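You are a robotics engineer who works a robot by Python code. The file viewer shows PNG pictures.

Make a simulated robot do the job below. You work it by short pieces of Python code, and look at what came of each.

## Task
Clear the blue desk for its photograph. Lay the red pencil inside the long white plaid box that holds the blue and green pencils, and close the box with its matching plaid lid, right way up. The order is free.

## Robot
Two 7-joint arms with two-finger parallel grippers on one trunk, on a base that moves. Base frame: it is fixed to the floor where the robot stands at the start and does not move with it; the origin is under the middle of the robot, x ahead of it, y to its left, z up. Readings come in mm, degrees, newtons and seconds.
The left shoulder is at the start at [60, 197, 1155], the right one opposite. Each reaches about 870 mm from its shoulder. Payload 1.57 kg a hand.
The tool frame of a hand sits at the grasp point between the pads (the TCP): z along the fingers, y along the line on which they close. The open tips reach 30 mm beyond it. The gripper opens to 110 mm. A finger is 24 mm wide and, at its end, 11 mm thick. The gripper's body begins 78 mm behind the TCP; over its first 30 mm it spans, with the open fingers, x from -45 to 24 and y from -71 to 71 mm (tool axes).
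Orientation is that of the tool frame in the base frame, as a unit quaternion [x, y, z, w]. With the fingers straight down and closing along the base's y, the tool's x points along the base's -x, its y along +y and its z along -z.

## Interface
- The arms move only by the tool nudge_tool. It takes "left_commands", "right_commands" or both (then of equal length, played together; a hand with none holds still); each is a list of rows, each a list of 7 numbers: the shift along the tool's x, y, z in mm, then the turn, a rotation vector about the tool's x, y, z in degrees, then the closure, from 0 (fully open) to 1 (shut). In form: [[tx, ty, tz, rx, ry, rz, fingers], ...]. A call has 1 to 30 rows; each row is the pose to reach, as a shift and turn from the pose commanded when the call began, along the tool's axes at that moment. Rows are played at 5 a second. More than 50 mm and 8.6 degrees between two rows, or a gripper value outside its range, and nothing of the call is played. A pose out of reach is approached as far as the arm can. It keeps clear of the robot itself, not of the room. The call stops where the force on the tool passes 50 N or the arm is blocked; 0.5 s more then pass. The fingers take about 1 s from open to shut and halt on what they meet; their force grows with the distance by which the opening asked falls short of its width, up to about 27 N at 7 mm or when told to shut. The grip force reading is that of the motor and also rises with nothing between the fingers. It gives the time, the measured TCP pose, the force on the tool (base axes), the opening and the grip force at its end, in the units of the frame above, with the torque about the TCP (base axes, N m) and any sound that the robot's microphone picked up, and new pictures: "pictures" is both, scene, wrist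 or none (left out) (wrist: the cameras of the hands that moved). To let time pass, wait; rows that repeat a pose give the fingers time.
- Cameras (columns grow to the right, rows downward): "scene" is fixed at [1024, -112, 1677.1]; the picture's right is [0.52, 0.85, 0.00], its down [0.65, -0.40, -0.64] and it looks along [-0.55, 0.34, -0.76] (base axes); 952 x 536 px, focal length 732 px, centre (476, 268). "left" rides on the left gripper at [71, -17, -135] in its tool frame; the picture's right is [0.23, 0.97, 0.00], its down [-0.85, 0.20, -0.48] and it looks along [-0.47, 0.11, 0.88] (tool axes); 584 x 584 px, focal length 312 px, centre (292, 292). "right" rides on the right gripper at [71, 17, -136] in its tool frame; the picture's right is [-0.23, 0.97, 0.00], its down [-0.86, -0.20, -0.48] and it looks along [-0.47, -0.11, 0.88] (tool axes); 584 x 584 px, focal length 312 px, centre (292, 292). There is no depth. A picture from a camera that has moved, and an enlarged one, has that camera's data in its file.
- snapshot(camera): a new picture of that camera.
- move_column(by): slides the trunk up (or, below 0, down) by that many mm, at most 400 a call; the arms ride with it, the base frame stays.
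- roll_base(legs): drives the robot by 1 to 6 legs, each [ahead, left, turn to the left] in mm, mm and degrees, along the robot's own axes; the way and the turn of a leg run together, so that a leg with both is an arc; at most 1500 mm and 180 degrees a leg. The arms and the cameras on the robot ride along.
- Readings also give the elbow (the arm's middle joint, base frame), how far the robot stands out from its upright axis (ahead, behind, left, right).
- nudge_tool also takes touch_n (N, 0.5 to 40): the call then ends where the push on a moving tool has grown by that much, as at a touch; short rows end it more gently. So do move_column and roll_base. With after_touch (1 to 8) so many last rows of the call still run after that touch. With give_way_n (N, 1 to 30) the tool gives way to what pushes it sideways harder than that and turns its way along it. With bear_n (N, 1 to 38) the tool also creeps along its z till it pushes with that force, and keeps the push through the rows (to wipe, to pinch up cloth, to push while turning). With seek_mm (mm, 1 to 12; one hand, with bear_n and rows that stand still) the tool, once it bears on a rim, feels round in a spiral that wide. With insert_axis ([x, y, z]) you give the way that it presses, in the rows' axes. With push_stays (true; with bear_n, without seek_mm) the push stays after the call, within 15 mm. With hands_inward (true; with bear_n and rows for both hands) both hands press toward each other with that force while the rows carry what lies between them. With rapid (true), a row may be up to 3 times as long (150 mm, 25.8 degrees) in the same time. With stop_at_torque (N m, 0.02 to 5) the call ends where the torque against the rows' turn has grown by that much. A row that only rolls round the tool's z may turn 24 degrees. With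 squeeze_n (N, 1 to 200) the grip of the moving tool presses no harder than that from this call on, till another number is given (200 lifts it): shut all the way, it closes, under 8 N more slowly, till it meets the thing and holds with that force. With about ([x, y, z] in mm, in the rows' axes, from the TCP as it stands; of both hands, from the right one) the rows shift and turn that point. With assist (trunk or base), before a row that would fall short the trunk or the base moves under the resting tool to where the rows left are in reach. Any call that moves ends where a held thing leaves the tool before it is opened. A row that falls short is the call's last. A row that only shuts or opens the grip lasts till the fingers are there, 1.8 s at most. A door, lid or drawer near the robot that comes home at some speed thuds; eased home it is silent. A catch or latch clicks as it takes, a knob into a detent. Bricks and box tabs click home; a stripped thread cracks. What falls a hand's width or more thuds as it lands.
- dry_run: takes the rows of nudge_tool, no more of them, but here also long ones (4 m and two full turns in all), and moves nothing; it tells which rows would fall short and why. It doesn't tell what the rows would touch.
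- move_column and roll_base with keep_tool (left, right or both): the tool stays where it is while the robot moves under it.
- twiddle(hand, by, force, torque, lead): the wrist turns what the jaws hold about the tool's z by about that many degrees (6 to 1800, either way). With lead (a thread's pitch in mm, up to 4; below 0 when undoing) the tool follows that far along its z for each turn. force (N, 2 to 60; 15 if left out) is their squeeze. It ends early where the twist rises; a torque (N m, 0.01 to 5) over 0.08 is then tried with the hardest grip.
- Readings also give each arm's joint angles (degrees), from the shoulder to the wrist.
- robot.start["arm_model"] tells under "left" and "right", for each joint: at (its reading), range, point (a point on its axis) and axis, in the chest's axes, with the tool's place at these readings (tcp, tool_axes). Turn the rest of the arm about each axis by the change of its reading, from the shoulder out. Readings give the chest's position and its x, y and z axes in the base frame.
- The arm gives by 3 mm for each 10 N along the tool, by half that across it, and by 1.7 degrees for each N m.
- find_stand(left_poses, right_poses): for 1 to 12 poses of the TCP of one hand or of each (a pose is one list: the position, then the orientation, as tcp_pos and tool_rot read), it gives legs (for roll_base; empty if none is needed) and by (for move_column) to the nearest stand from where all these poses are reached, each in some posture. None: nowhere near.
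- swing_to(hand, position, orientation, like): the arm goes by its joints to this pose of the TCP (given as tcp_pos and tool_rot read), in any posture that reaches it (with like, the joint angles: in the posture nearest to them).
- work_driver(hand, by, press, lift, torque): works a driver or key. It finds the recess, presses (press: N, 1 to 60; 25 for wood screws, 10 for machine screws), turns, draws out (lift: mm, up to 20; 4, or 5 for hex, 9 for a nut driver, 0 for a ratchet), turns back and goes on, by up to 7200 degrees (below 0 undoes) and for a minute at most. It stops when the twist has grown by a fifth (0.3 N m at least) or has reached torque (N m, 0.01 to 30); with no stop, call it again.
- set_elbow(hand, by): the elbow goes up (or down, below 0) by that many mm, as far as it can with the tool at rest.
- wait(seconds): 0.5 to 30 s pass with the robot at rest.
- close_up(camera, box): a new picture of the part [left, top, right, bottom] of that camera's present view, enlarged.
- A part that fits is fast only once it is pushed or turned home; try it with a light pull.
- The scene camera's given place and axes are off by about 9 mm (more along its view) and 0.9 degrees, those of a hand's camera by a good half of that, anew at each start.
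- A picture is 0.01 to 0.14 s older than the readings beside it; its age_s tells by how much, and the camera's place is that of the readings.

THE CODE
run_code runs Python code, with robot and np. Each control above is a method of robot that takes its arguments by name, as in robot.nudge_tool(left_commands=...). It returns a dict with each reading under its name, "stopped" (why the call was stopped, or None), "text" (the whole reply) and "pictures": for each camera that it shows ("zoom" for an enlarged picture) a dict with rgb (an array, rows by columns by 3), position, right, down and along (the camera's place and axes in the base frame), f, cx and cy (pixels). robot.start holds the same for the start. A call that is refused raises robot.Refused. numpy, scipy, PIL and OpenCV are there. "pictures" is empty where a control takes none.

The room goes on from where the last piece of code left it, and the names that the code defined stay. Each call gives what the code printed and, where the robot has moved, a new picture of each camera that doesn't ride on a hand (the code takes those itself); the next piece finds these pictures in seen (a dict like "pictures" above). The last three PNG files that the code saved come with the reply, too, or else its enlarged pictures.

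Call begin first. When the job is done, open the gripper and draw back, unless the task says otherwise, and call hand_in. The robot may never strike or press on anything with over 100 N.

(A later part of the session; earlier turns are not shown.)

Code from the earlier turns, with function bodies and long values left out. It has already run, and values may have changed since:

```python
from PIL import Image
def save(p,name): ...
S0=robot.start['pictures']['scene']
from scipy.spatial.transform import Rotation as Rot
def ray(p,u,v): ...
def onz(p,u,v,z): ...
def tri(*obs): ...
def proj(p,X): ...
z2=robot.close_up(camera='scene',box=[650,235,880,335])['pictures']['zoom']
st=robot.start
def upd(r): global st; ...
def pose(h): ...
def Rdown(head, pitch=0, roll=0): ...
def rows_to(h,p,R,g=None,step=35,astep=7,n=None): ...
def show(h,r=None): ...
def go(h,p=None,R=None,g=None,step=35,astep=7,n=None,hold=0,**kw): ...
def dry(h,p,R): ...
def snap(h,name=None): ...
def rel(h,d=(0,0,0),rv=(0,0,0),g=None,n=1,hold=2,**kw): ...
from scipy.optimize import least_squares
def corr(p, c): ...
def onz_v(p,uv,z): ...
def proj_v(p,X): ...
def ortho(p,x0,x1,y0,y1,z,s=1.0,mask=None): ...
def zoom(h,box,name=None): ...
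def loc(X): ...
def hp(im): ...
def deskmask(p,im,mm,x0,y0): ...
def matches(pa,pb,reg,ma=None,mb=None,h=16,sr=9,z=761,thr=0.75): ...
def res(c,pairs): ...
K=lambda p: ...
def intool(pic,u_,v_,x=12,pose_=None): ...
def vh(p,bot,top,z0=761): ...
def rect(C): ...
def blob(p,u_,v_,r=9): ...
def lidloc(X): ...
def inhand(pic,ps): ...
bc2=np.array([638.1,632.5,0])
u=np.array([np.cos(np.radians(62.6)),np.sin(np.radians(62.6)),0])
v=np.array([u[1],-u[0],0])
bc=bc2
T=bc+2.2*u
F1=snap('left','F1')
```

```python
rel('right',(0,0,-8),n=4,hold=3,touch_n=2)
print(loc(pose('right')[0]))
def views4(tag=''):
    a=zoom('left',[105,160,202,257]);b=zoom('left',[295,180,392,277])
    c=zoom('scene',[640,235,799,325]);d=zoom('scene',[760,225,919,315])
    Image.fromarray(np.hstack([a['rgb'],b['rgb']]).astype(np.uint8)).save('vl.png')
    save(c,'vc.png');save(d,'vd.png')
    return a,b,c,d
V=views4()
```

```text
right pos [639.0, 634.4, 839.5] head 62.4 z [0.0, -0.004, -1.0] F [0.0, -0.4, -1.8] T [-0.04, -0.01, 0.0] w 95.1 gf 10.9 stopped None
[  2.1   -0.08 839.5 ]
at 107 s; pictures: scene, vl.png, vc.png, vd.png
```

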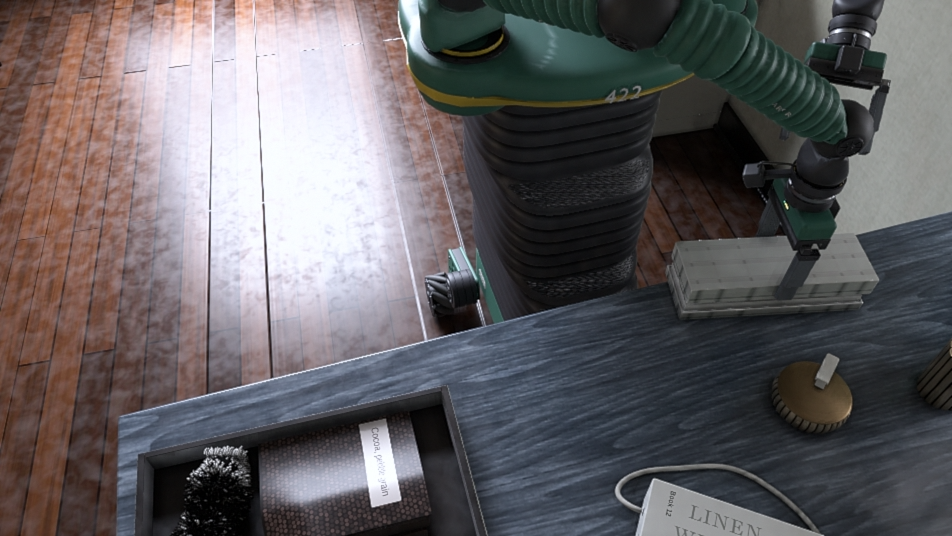

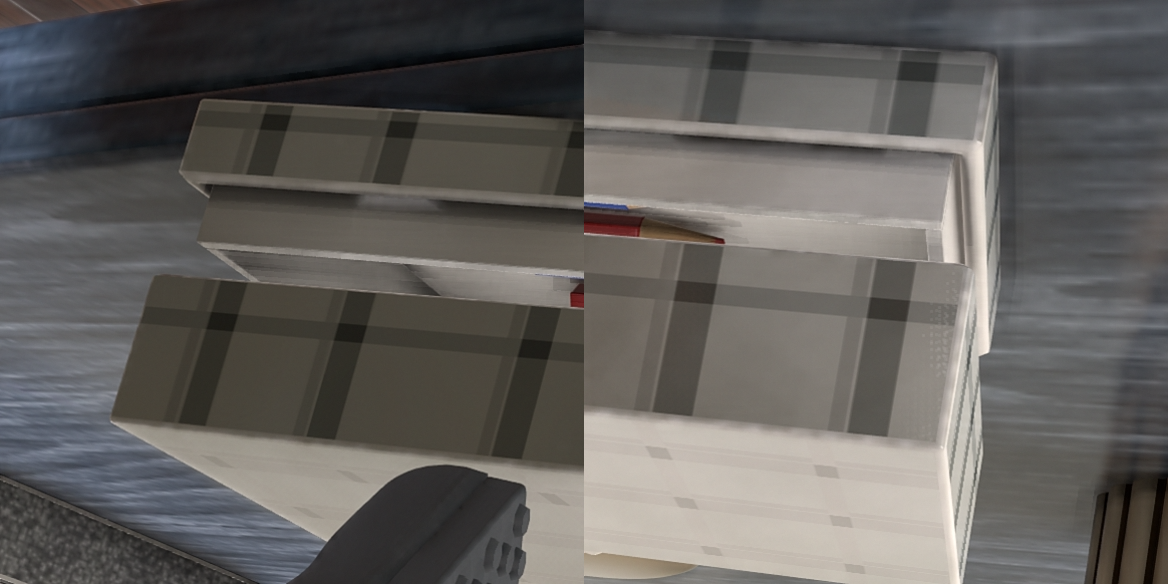

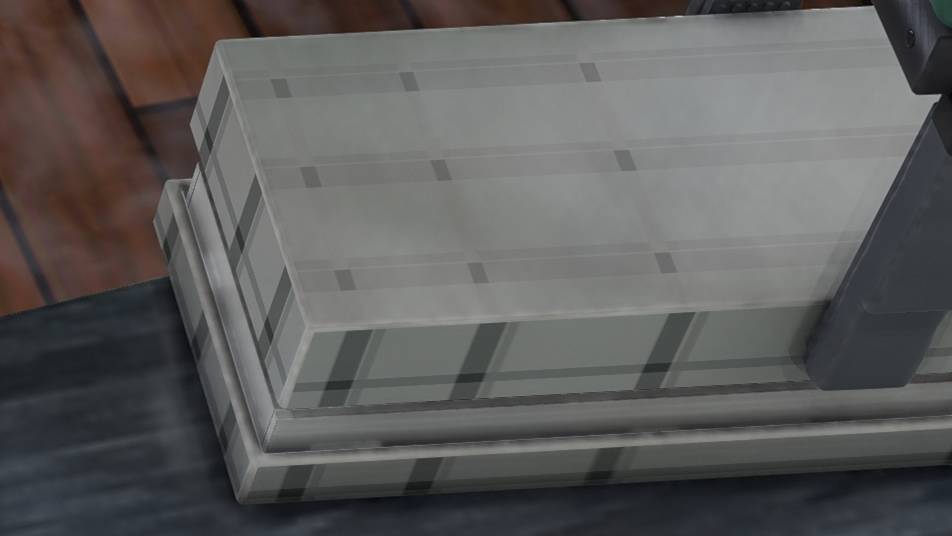

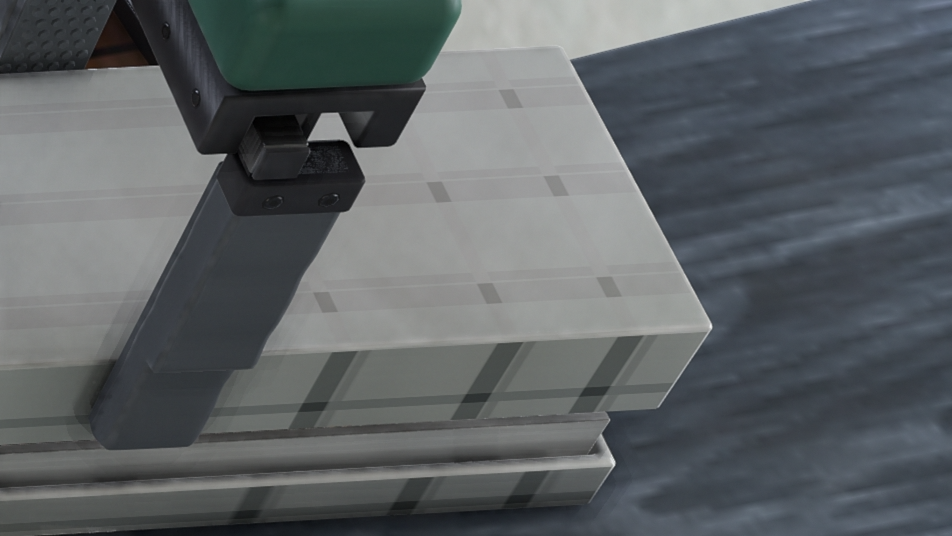

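```python
SG={'A':(-1,-1),'B':(1,-1),'C':(1,1),'D':(-1,1)}
def fit(obs,verbose=True):
    def model(x,c,kind):
        su,sv=SG[c];a,b,zs_,zr,ar,br,h=x[18:25]
        if kind=='bot': P=np.array([su*a,sv*b,761])
        elif kind=='sh': P=np.array([su*a,sv*b,zs_])
        elif kind=='rim': P=np.array([su*ar,sv*br,zr])
        else:
            P=np.array([su*a,sv*b,0 if kind=='lb' else h]);P=Rot.from_rotvec(np.radians(x[15:18])).apply(P)+x[12:15]
        return bc+P[0]*u+P[1]*v+[0,0,P[2]]
    x0=np.r_[np.zeros(12),0,0,800,0,0,0,140.8,47.8,779,793,135.5,42.6,33]
    def f(x):
        o=[]
        for cam,p,c,kind,uu,vv in obs:
            q=corr(p,x[0:6] if cam=='L' else x[6:12]);X=model(x,c,kind)
            o+=list((proj(q,X)-[uu,vv])*((X-q['position'])@q['along'])/p['f']/0.35)
        o+=list(x[0:3]/0.7)+list(x[3:6]/6)+list(x[6:9]/1)+list(x[9:12]/10)+[(x[18]-140.8)/0.5,(x[19]-47.7)/0.3]
        return np.array(o)
    s=least_squares(f,x0,loss='soft_l1');x=s.x
    print('lid du,dv,z',x[12:15],'rot(u,v,z; left-handed)',x[15:18],'dims',x[18:],'rms mm',np.sqrt(np.mean(s.fun[:2*len(obs)]**2))*0.35)
    for c in 'ABCD':
        d=model(x,c,'lb')-model(x,c,'sh');print(c,np.round([d@u,d@v,d[2]],2))
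    return x
def boxobs(V):
    a,b,c,d=V
    return [('L',a,'A','bot',201,98),('L',a,'A','sh',179,173),('L',a,'A','rim',198,241),
    ('L',b,'B','bot',995-584,51),('L',b,'B','sh',981-584,143),('L',b,'B','rim',941-584,227),('L',b,'C','sh',988-584,355),
    ('S',c,'A','bot',153,222),('S',c,'A','sh',166,180),('S',c,'D','bot',239,504),('S',c,'D','sh',257,455),('S',c,'D','rim',277,418),
    ('S',d,'C','bot',589,505),('S',d,'C','sh',616,462),('S',d,'C','rim',609,418),
    ('S',z2,'A','rim',94,174),('S',z2,'B','rim',789,137),('S',z2,'C','rim',876,312),('S',z2,'D','rim',149,351)]
a,b,c,d=V
BO=boxobs(V)
lo=[('L',a,'A','lb',154,274),('L',a,'A','lt',110,420),('L',b,'B','lb',970-584,265),('L',b,'B','lt',944-584,447),
('S',c,'A','lb',190,124),('S',c,'A','lt',217,41),('S',c,'D','lb',283,408),('S',c,'D','lt',309,331),
('S',d,'C','lb',659,408),('S',d,'C','lt',713,326),('S',d,'B','lt',563,46)]
x=fit(BO+lo)
```

```text
lid du,dv,z [  2.16  -0.4  801.25] rot(u,v,z; left-handed) [-0.05  0.11 -0.11] dims [140.81  47.45 778.61 791.16 135.96  42.4   32.48] rms mm 0.38772965547238386
A [ 2.08 -0.14 22.96]
B [ 2.07 -0.66 22.4 ]
C [ 2.25 -0.66 22.31]
D [ 2.25 -0.14 22.87]
at 107 s; pictures: none, as the robot has not moved
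```

```python
rel('right',-2.2*u+0.4*v+np.array([0,0,-7.]),rv=(0,0,-0.1),n=4,hold=4)
print(loc(pose('right')[0]))
V=views4()
```

```text
right pos [637.5, 631.5, 833.5] head 62.4 z [0.0, -0.004, -1.0] F [-0.3, -0.1, -1.6] T [0.01, 0.01, 0.0] w 95.1 gf 10.4 stopped None
[ -1.16  -0.07 833.5 ]
at 109 s; pictures: scene, vl.png, vc.png, vd.png
```

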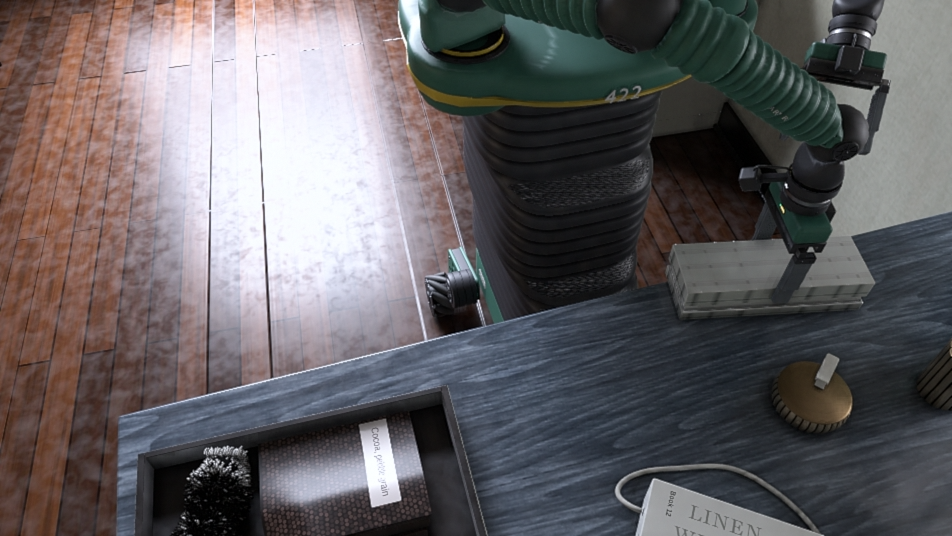

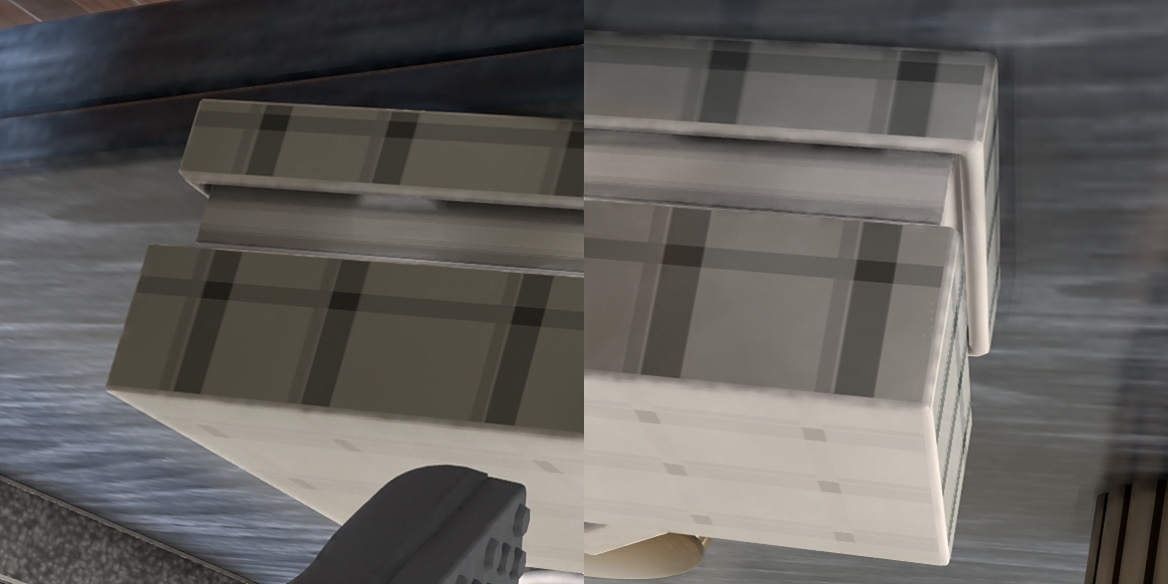

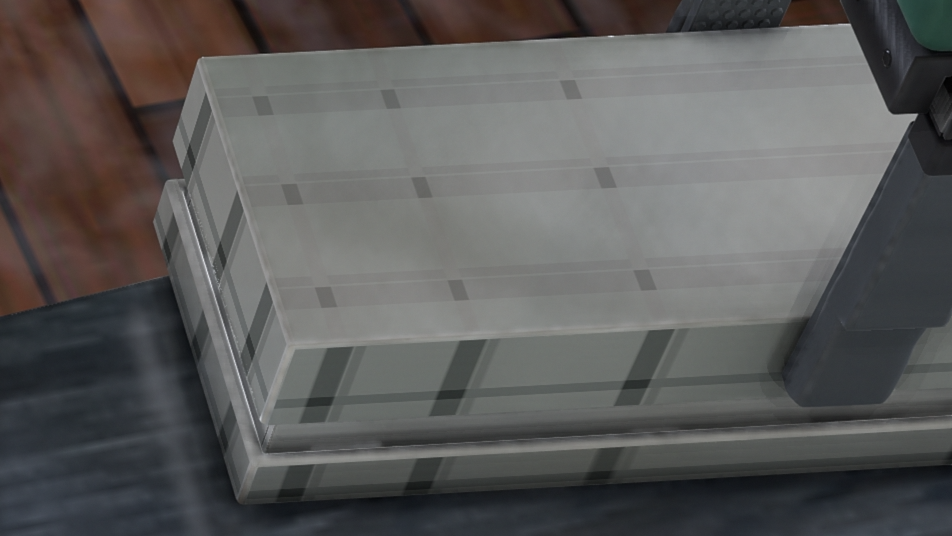

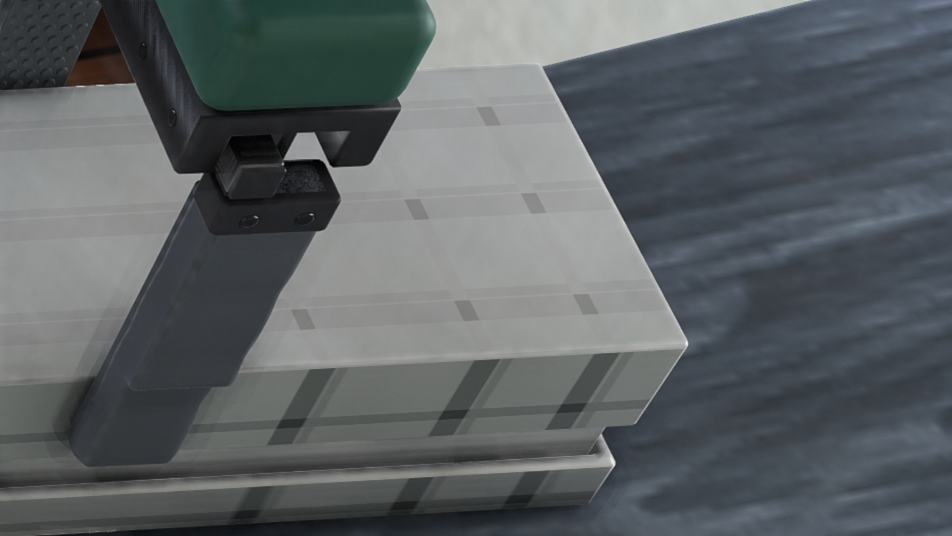

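```python
a,b,c,d=V
lo=[('L',a,'A','lb',148,244),('L',a,'A','lt',105,389),('L',b,'B','lb',956-584,228),('L',b,'B','lt',929-584,408),('L',b,'C','lt',949-584,566),
('S',c,'A','lb',173,141),('S',c,'A','lt',200,58),('S',c,'D','lb',263,425),('S',c,'D','lt',289,348),
('S',d,'C','lb',636,426),('S',d,'C','lt',689,344),('S',d,'B','lt',541,64)]
x=fit(BO+lo)
```

```text
lid du,dv,z [ -1.2   -0.28 794.64] rot(u,v,z; left-handed) [-0.08  0.13 -0.05] dims [140.79  47.48 778.57 791.14 135.93  42.4   32.57] rms mm 0.3892270762125492
A [-1.24 -0.15 16.45]
B [-1.24 -0.4  15.83]
C [-1.16 -0.41 15.69]
D [-1.16 -0.15 16.31]
at 109 s; pictures: none, as the robot has not moved
```

```python
def trim(tu=0.0,tv=0.25,tol=0.45,k=5):
    for i in range(k):
        l=loc(pose('right')[0]);e=np.array([tu-l[0],tv-l[1]]);print('err',e,l[2])
        if np.abs(e).max()<tol: return True
        rel('right',0.8*(e[0]*u+e[1]*v),n=1,hold=2)
    return False
ok=trim()
if ok:
    r=rel('right',(0,0,-20),n=20,hold=0,touch_n=3)
    print(loc(pose('right')[0]))
    V=views4()
```

```text
err [1.16 0.32] 833.5
right pos [635.7, 634.0, 832.4] head 62.4 z [0.0, -0.004, -1.0] F [0.1, 0.3, -2.1] T [-0.01, -0.02, 0.01] w 95.1 gf 10.6 stopped None
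err [-0.23  3.07] 832.4
right pos [641.8, 632.4, 833.1] head 62.3 z [-0.002, -0.001, -1.0] F [0.5, -0.1, -1.2] T [-0.02, 0.03, 0.01] w 95.1 gf 11.1 stopped None
err [-1.61 -3.08] 833.1
right pos [637.7, 631.2, 833.1] head 62.5 z [-0.001, -0.003, -1.0] F [0.5, 0.8, -1.3] T [0.01, 0.0, -0.03] w 95.1 gf 10.3 stopped None
err [1.34 0.01] 833.1
right pos [638.2, 633.0, 833.0] head 62.5 z [-0.001, -0.003, -1.0] F [0.8, -0.9, -2.5] T [-0.01, 0.02, -0.01] w 95.1 gf 10.5 stopped None
err [-0.49  0.39] 833.0
right pos [638.2, 632.9, 833.0] head 62.5 z [-0.001, -0.003, -1.0] F [-0.5, -1.0, -2.3] T [0.02, 0.01, 0.01] w 95.1 gf 10.5 stopped None
at 112 s; pictures: scene
```

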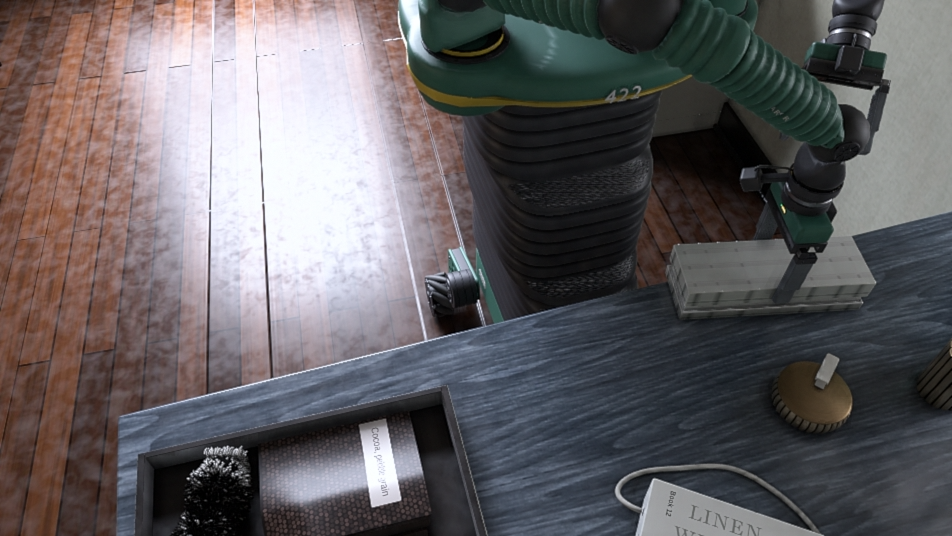

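```python
upd(robot.wait(seconds=2));l=loc(pose('right')[0]);print(l)
if abs(l[0])<0.8 and abs(l[1]-0.25)<0.8:
    r=rel('right',(0,0,-20),n=25,hold=0,touch_n=3)
    print(loc(pose('right')[0]))
    print([l for l in r['text'].split('\n') if 'sound' in l or 'heard' in l])
    V=views4()
```

```text
[  0.4  -0.1 833. ]
right pos [637.5, 633.3, 818.2] head 62.5 z [-0.001, -0.003, -1.0] F [1.2, 0.2, -1.3] T [0.07, 0.04, 0.01] w 95.0 gf 10.4 stopped stopped in row 21 (right hand): the force on the tool changed by as much as was asked; the commanded pose now lies on the row's line, as far along as the tool got
[  0.43  -0.9  818.2 ]
[]
at 119 s; pictures: scene, vl.png, vc.png, vd.png
```

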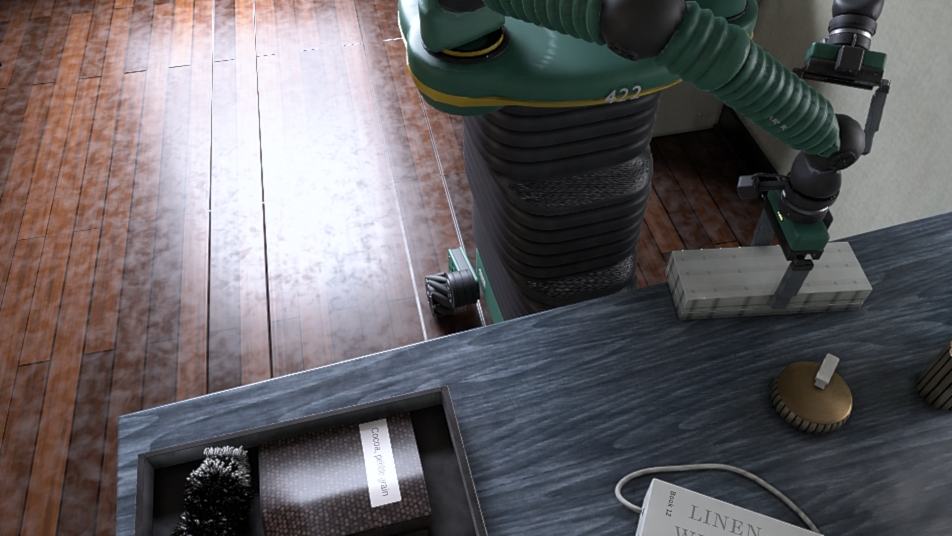

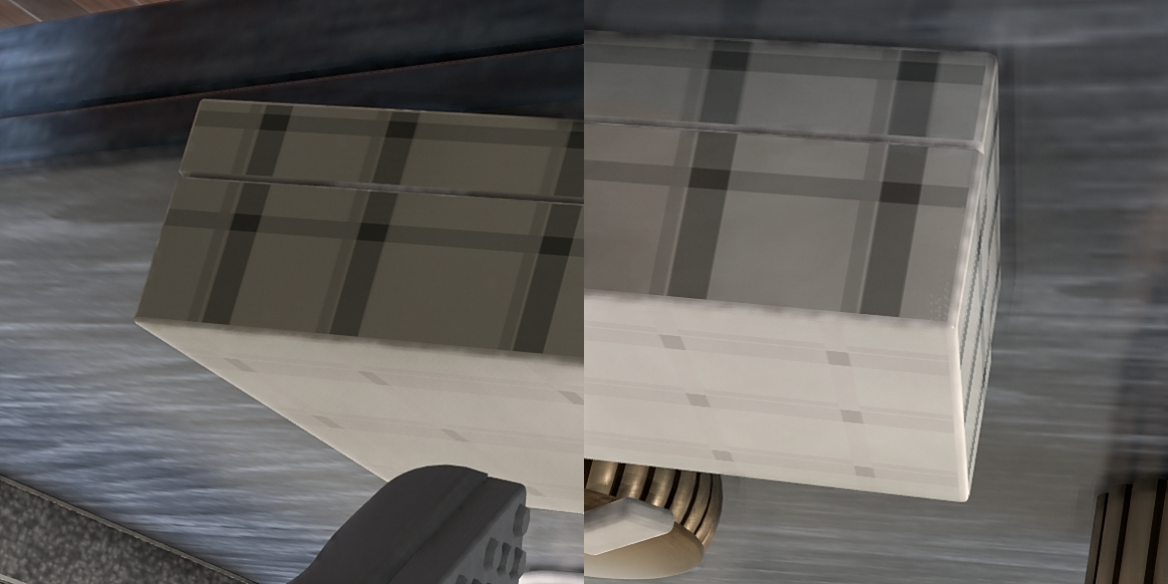

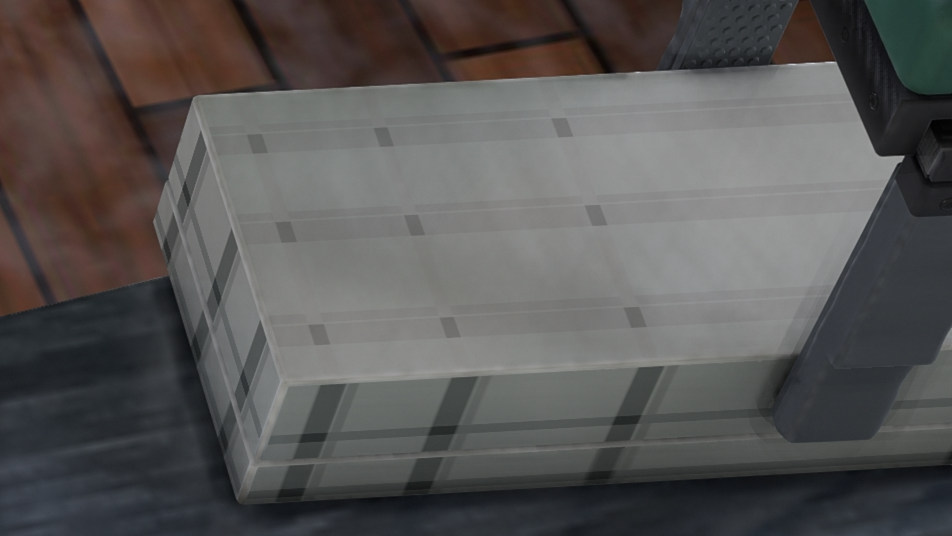

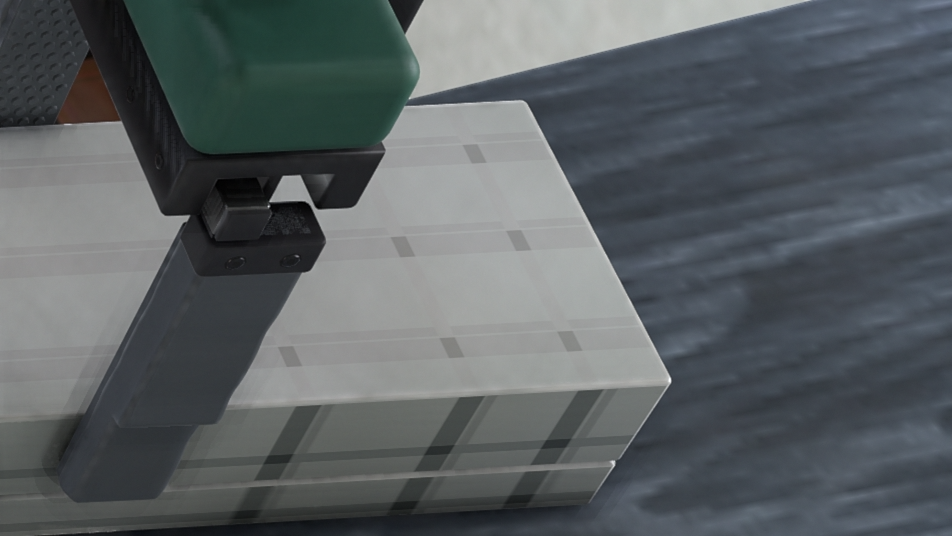

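```python
r=rel('right',(0,0,-4),n=8,hold=1,touch_n=8)
print(loc(pose('right')[0]))
r=rel('right',g=0.0,hold=5)
r=rel('right',(0,0,40),n=8,hold=0)
r=rel('right',(0,0,80),n=4,hold=2)
V=views4()
```

```text
right pos [639.4, 631.8, 818.3] head 62.5 z [-0.001, -0.003, -1.0] F [0.4, 0.3, -0.1] T [-0.05, 0.05, 0.03] w 95.0 gf 10.2 stopped stopped in row 7 (right hand): the force on the tool changed by as much as was asked; the commanded pose now lies on the row's line, as far along as the tool got
[ -0.02   1.48 818.3 ]
right pos [639.7, 632.0, 818.1] head 62.5 z [-0.002, -0.004, -1.0] F [-0.5, 0.3, -0.6] T [-0.04, -0.02, 0.02] w 110.0 gf 0.1 stopped None
right pos [639.9, 634.9, 857.9] head 62.3 z [-0.003, -0.007, -1.0] F [-1.0, 0.5, -0.3] T [0.01, 0.0, 0.03] w 110.0 gf 0.1 stopped None
right pos [637.9, 632.5, 939.3] head 62.4 z [-0.001, -0.005, -1.0] F [0.4, 0.3, 1.4] T [0.01, 0.03, -0.01] w 110.0 gf 0.2 stopped None
at 126 s; pictures: scene, vl.png, vc.png, vd.png
```

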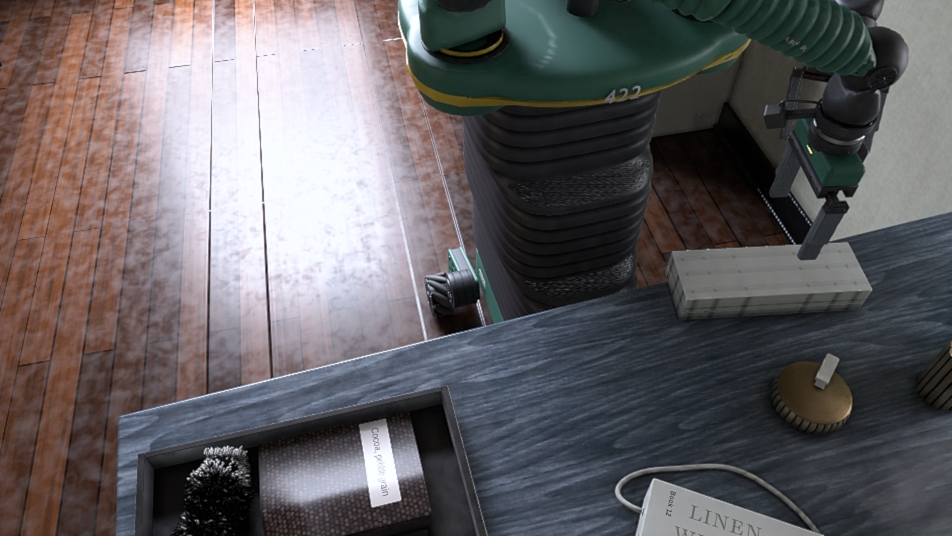

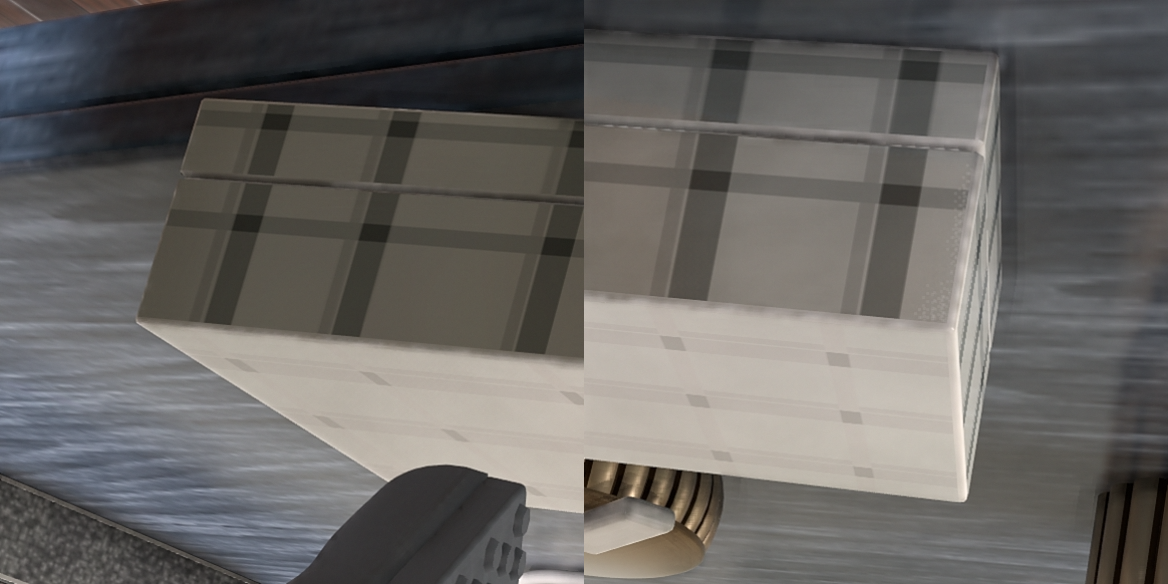

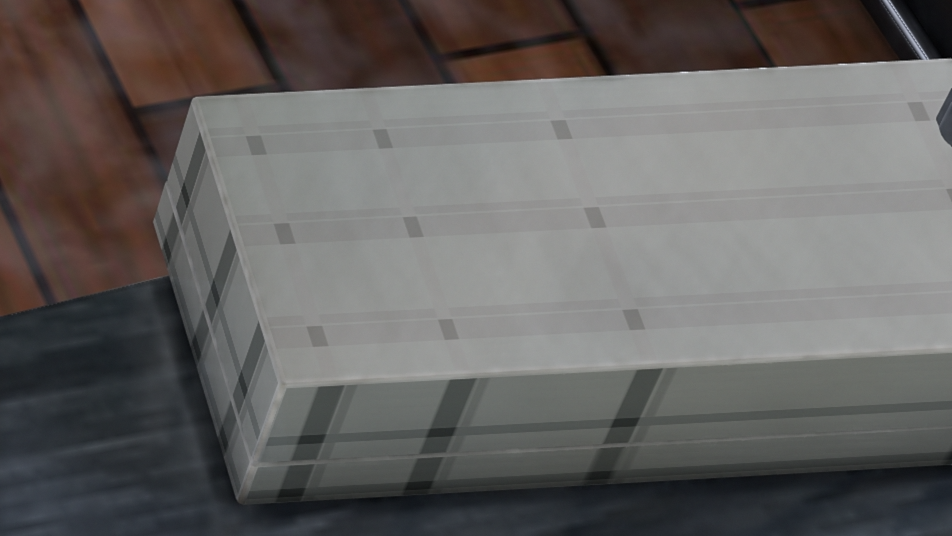

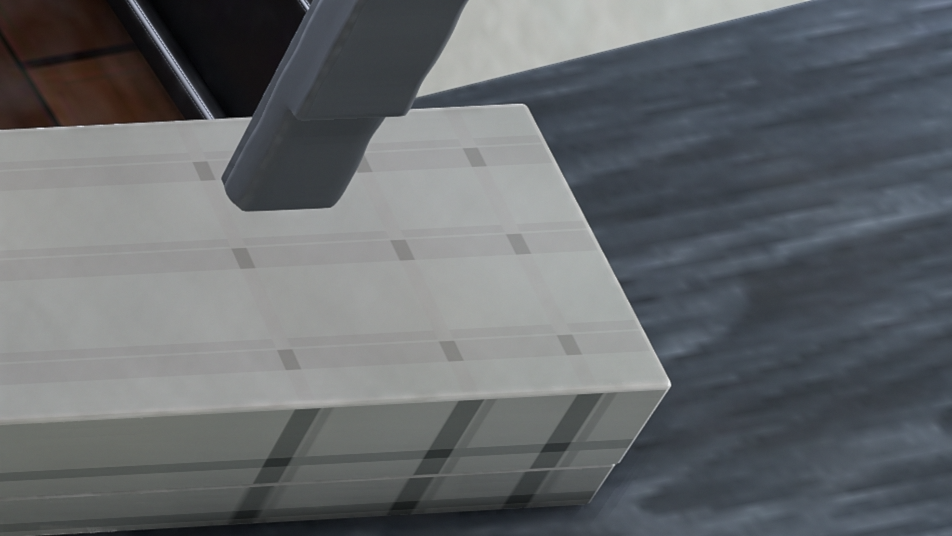

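```python
go('left',[490,1000,1000],Rdown(-15),step=25,astep=5,hold=1)
go('right',[540,380,1020],Rdown(20),step=30,hold=2)
upd(robot.wait(seconds=2))
Sf=snap('scene')
Image.fromarray(np.vstack([S0['rgb'][200:],Sf['rgb'][200:]]).astype(np.uint8)).save('cmp.png')
zs=zoom('scene',[650,225,890,335],'zs')
```

```text
left pos [490.4, 1002.2, 998.5] head -14.8 z [-0.0, -0.002, -1.0] F [-0.1, 0.4, -0.4] T [0.04, 0.01, 0.0] w 110.2 gf 0.0 stopped None
right pos [542.7, 383.1, 1018.4] head 19.9 z [-0.009, 0.003, -1.0] F [-0.4, 0.2, 0.2] T [-0.01, 0.0, 0.02] w 110.0 gf 0.1 stopped None
at 134 s; pictures: scene, cmp.png, zs.png
```

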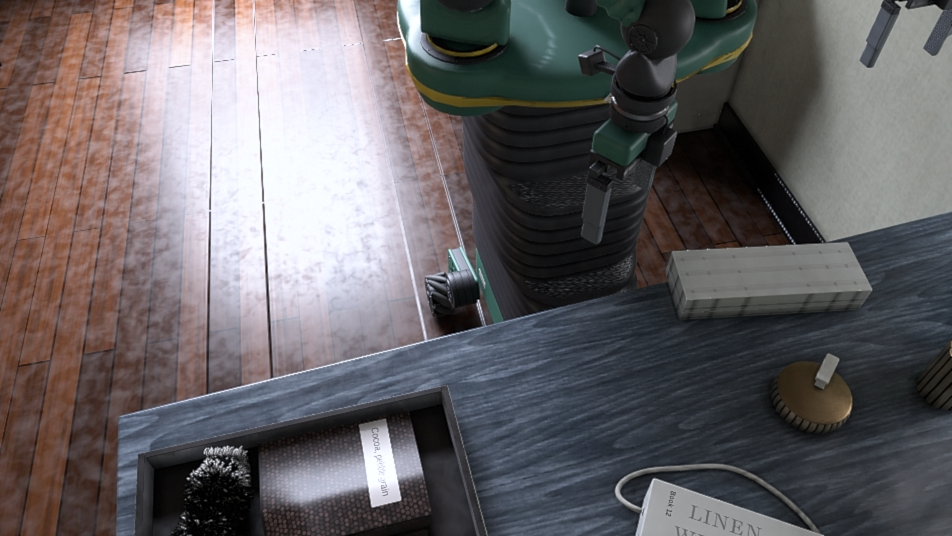

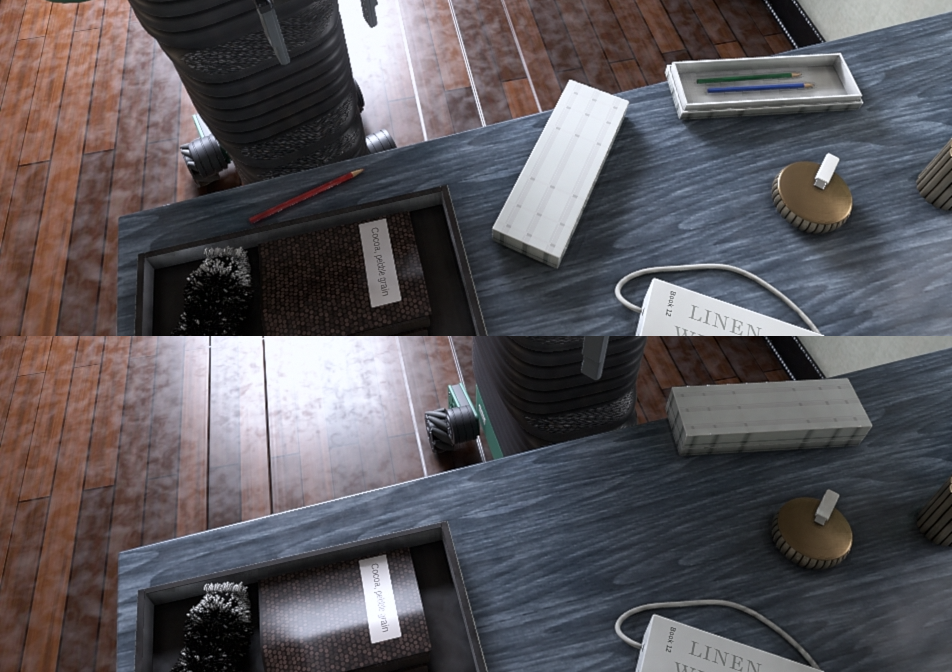

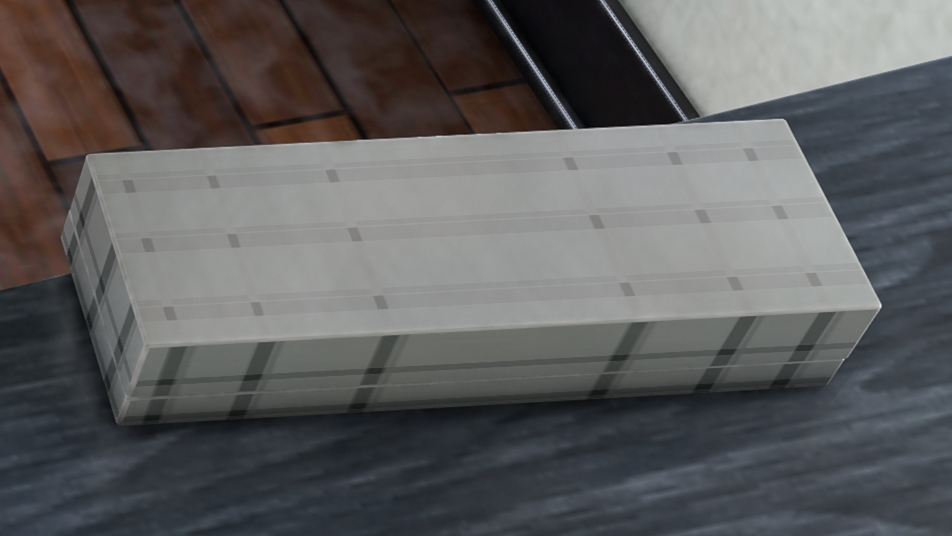

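Request:
hand_in()

```text
Handed in.
```

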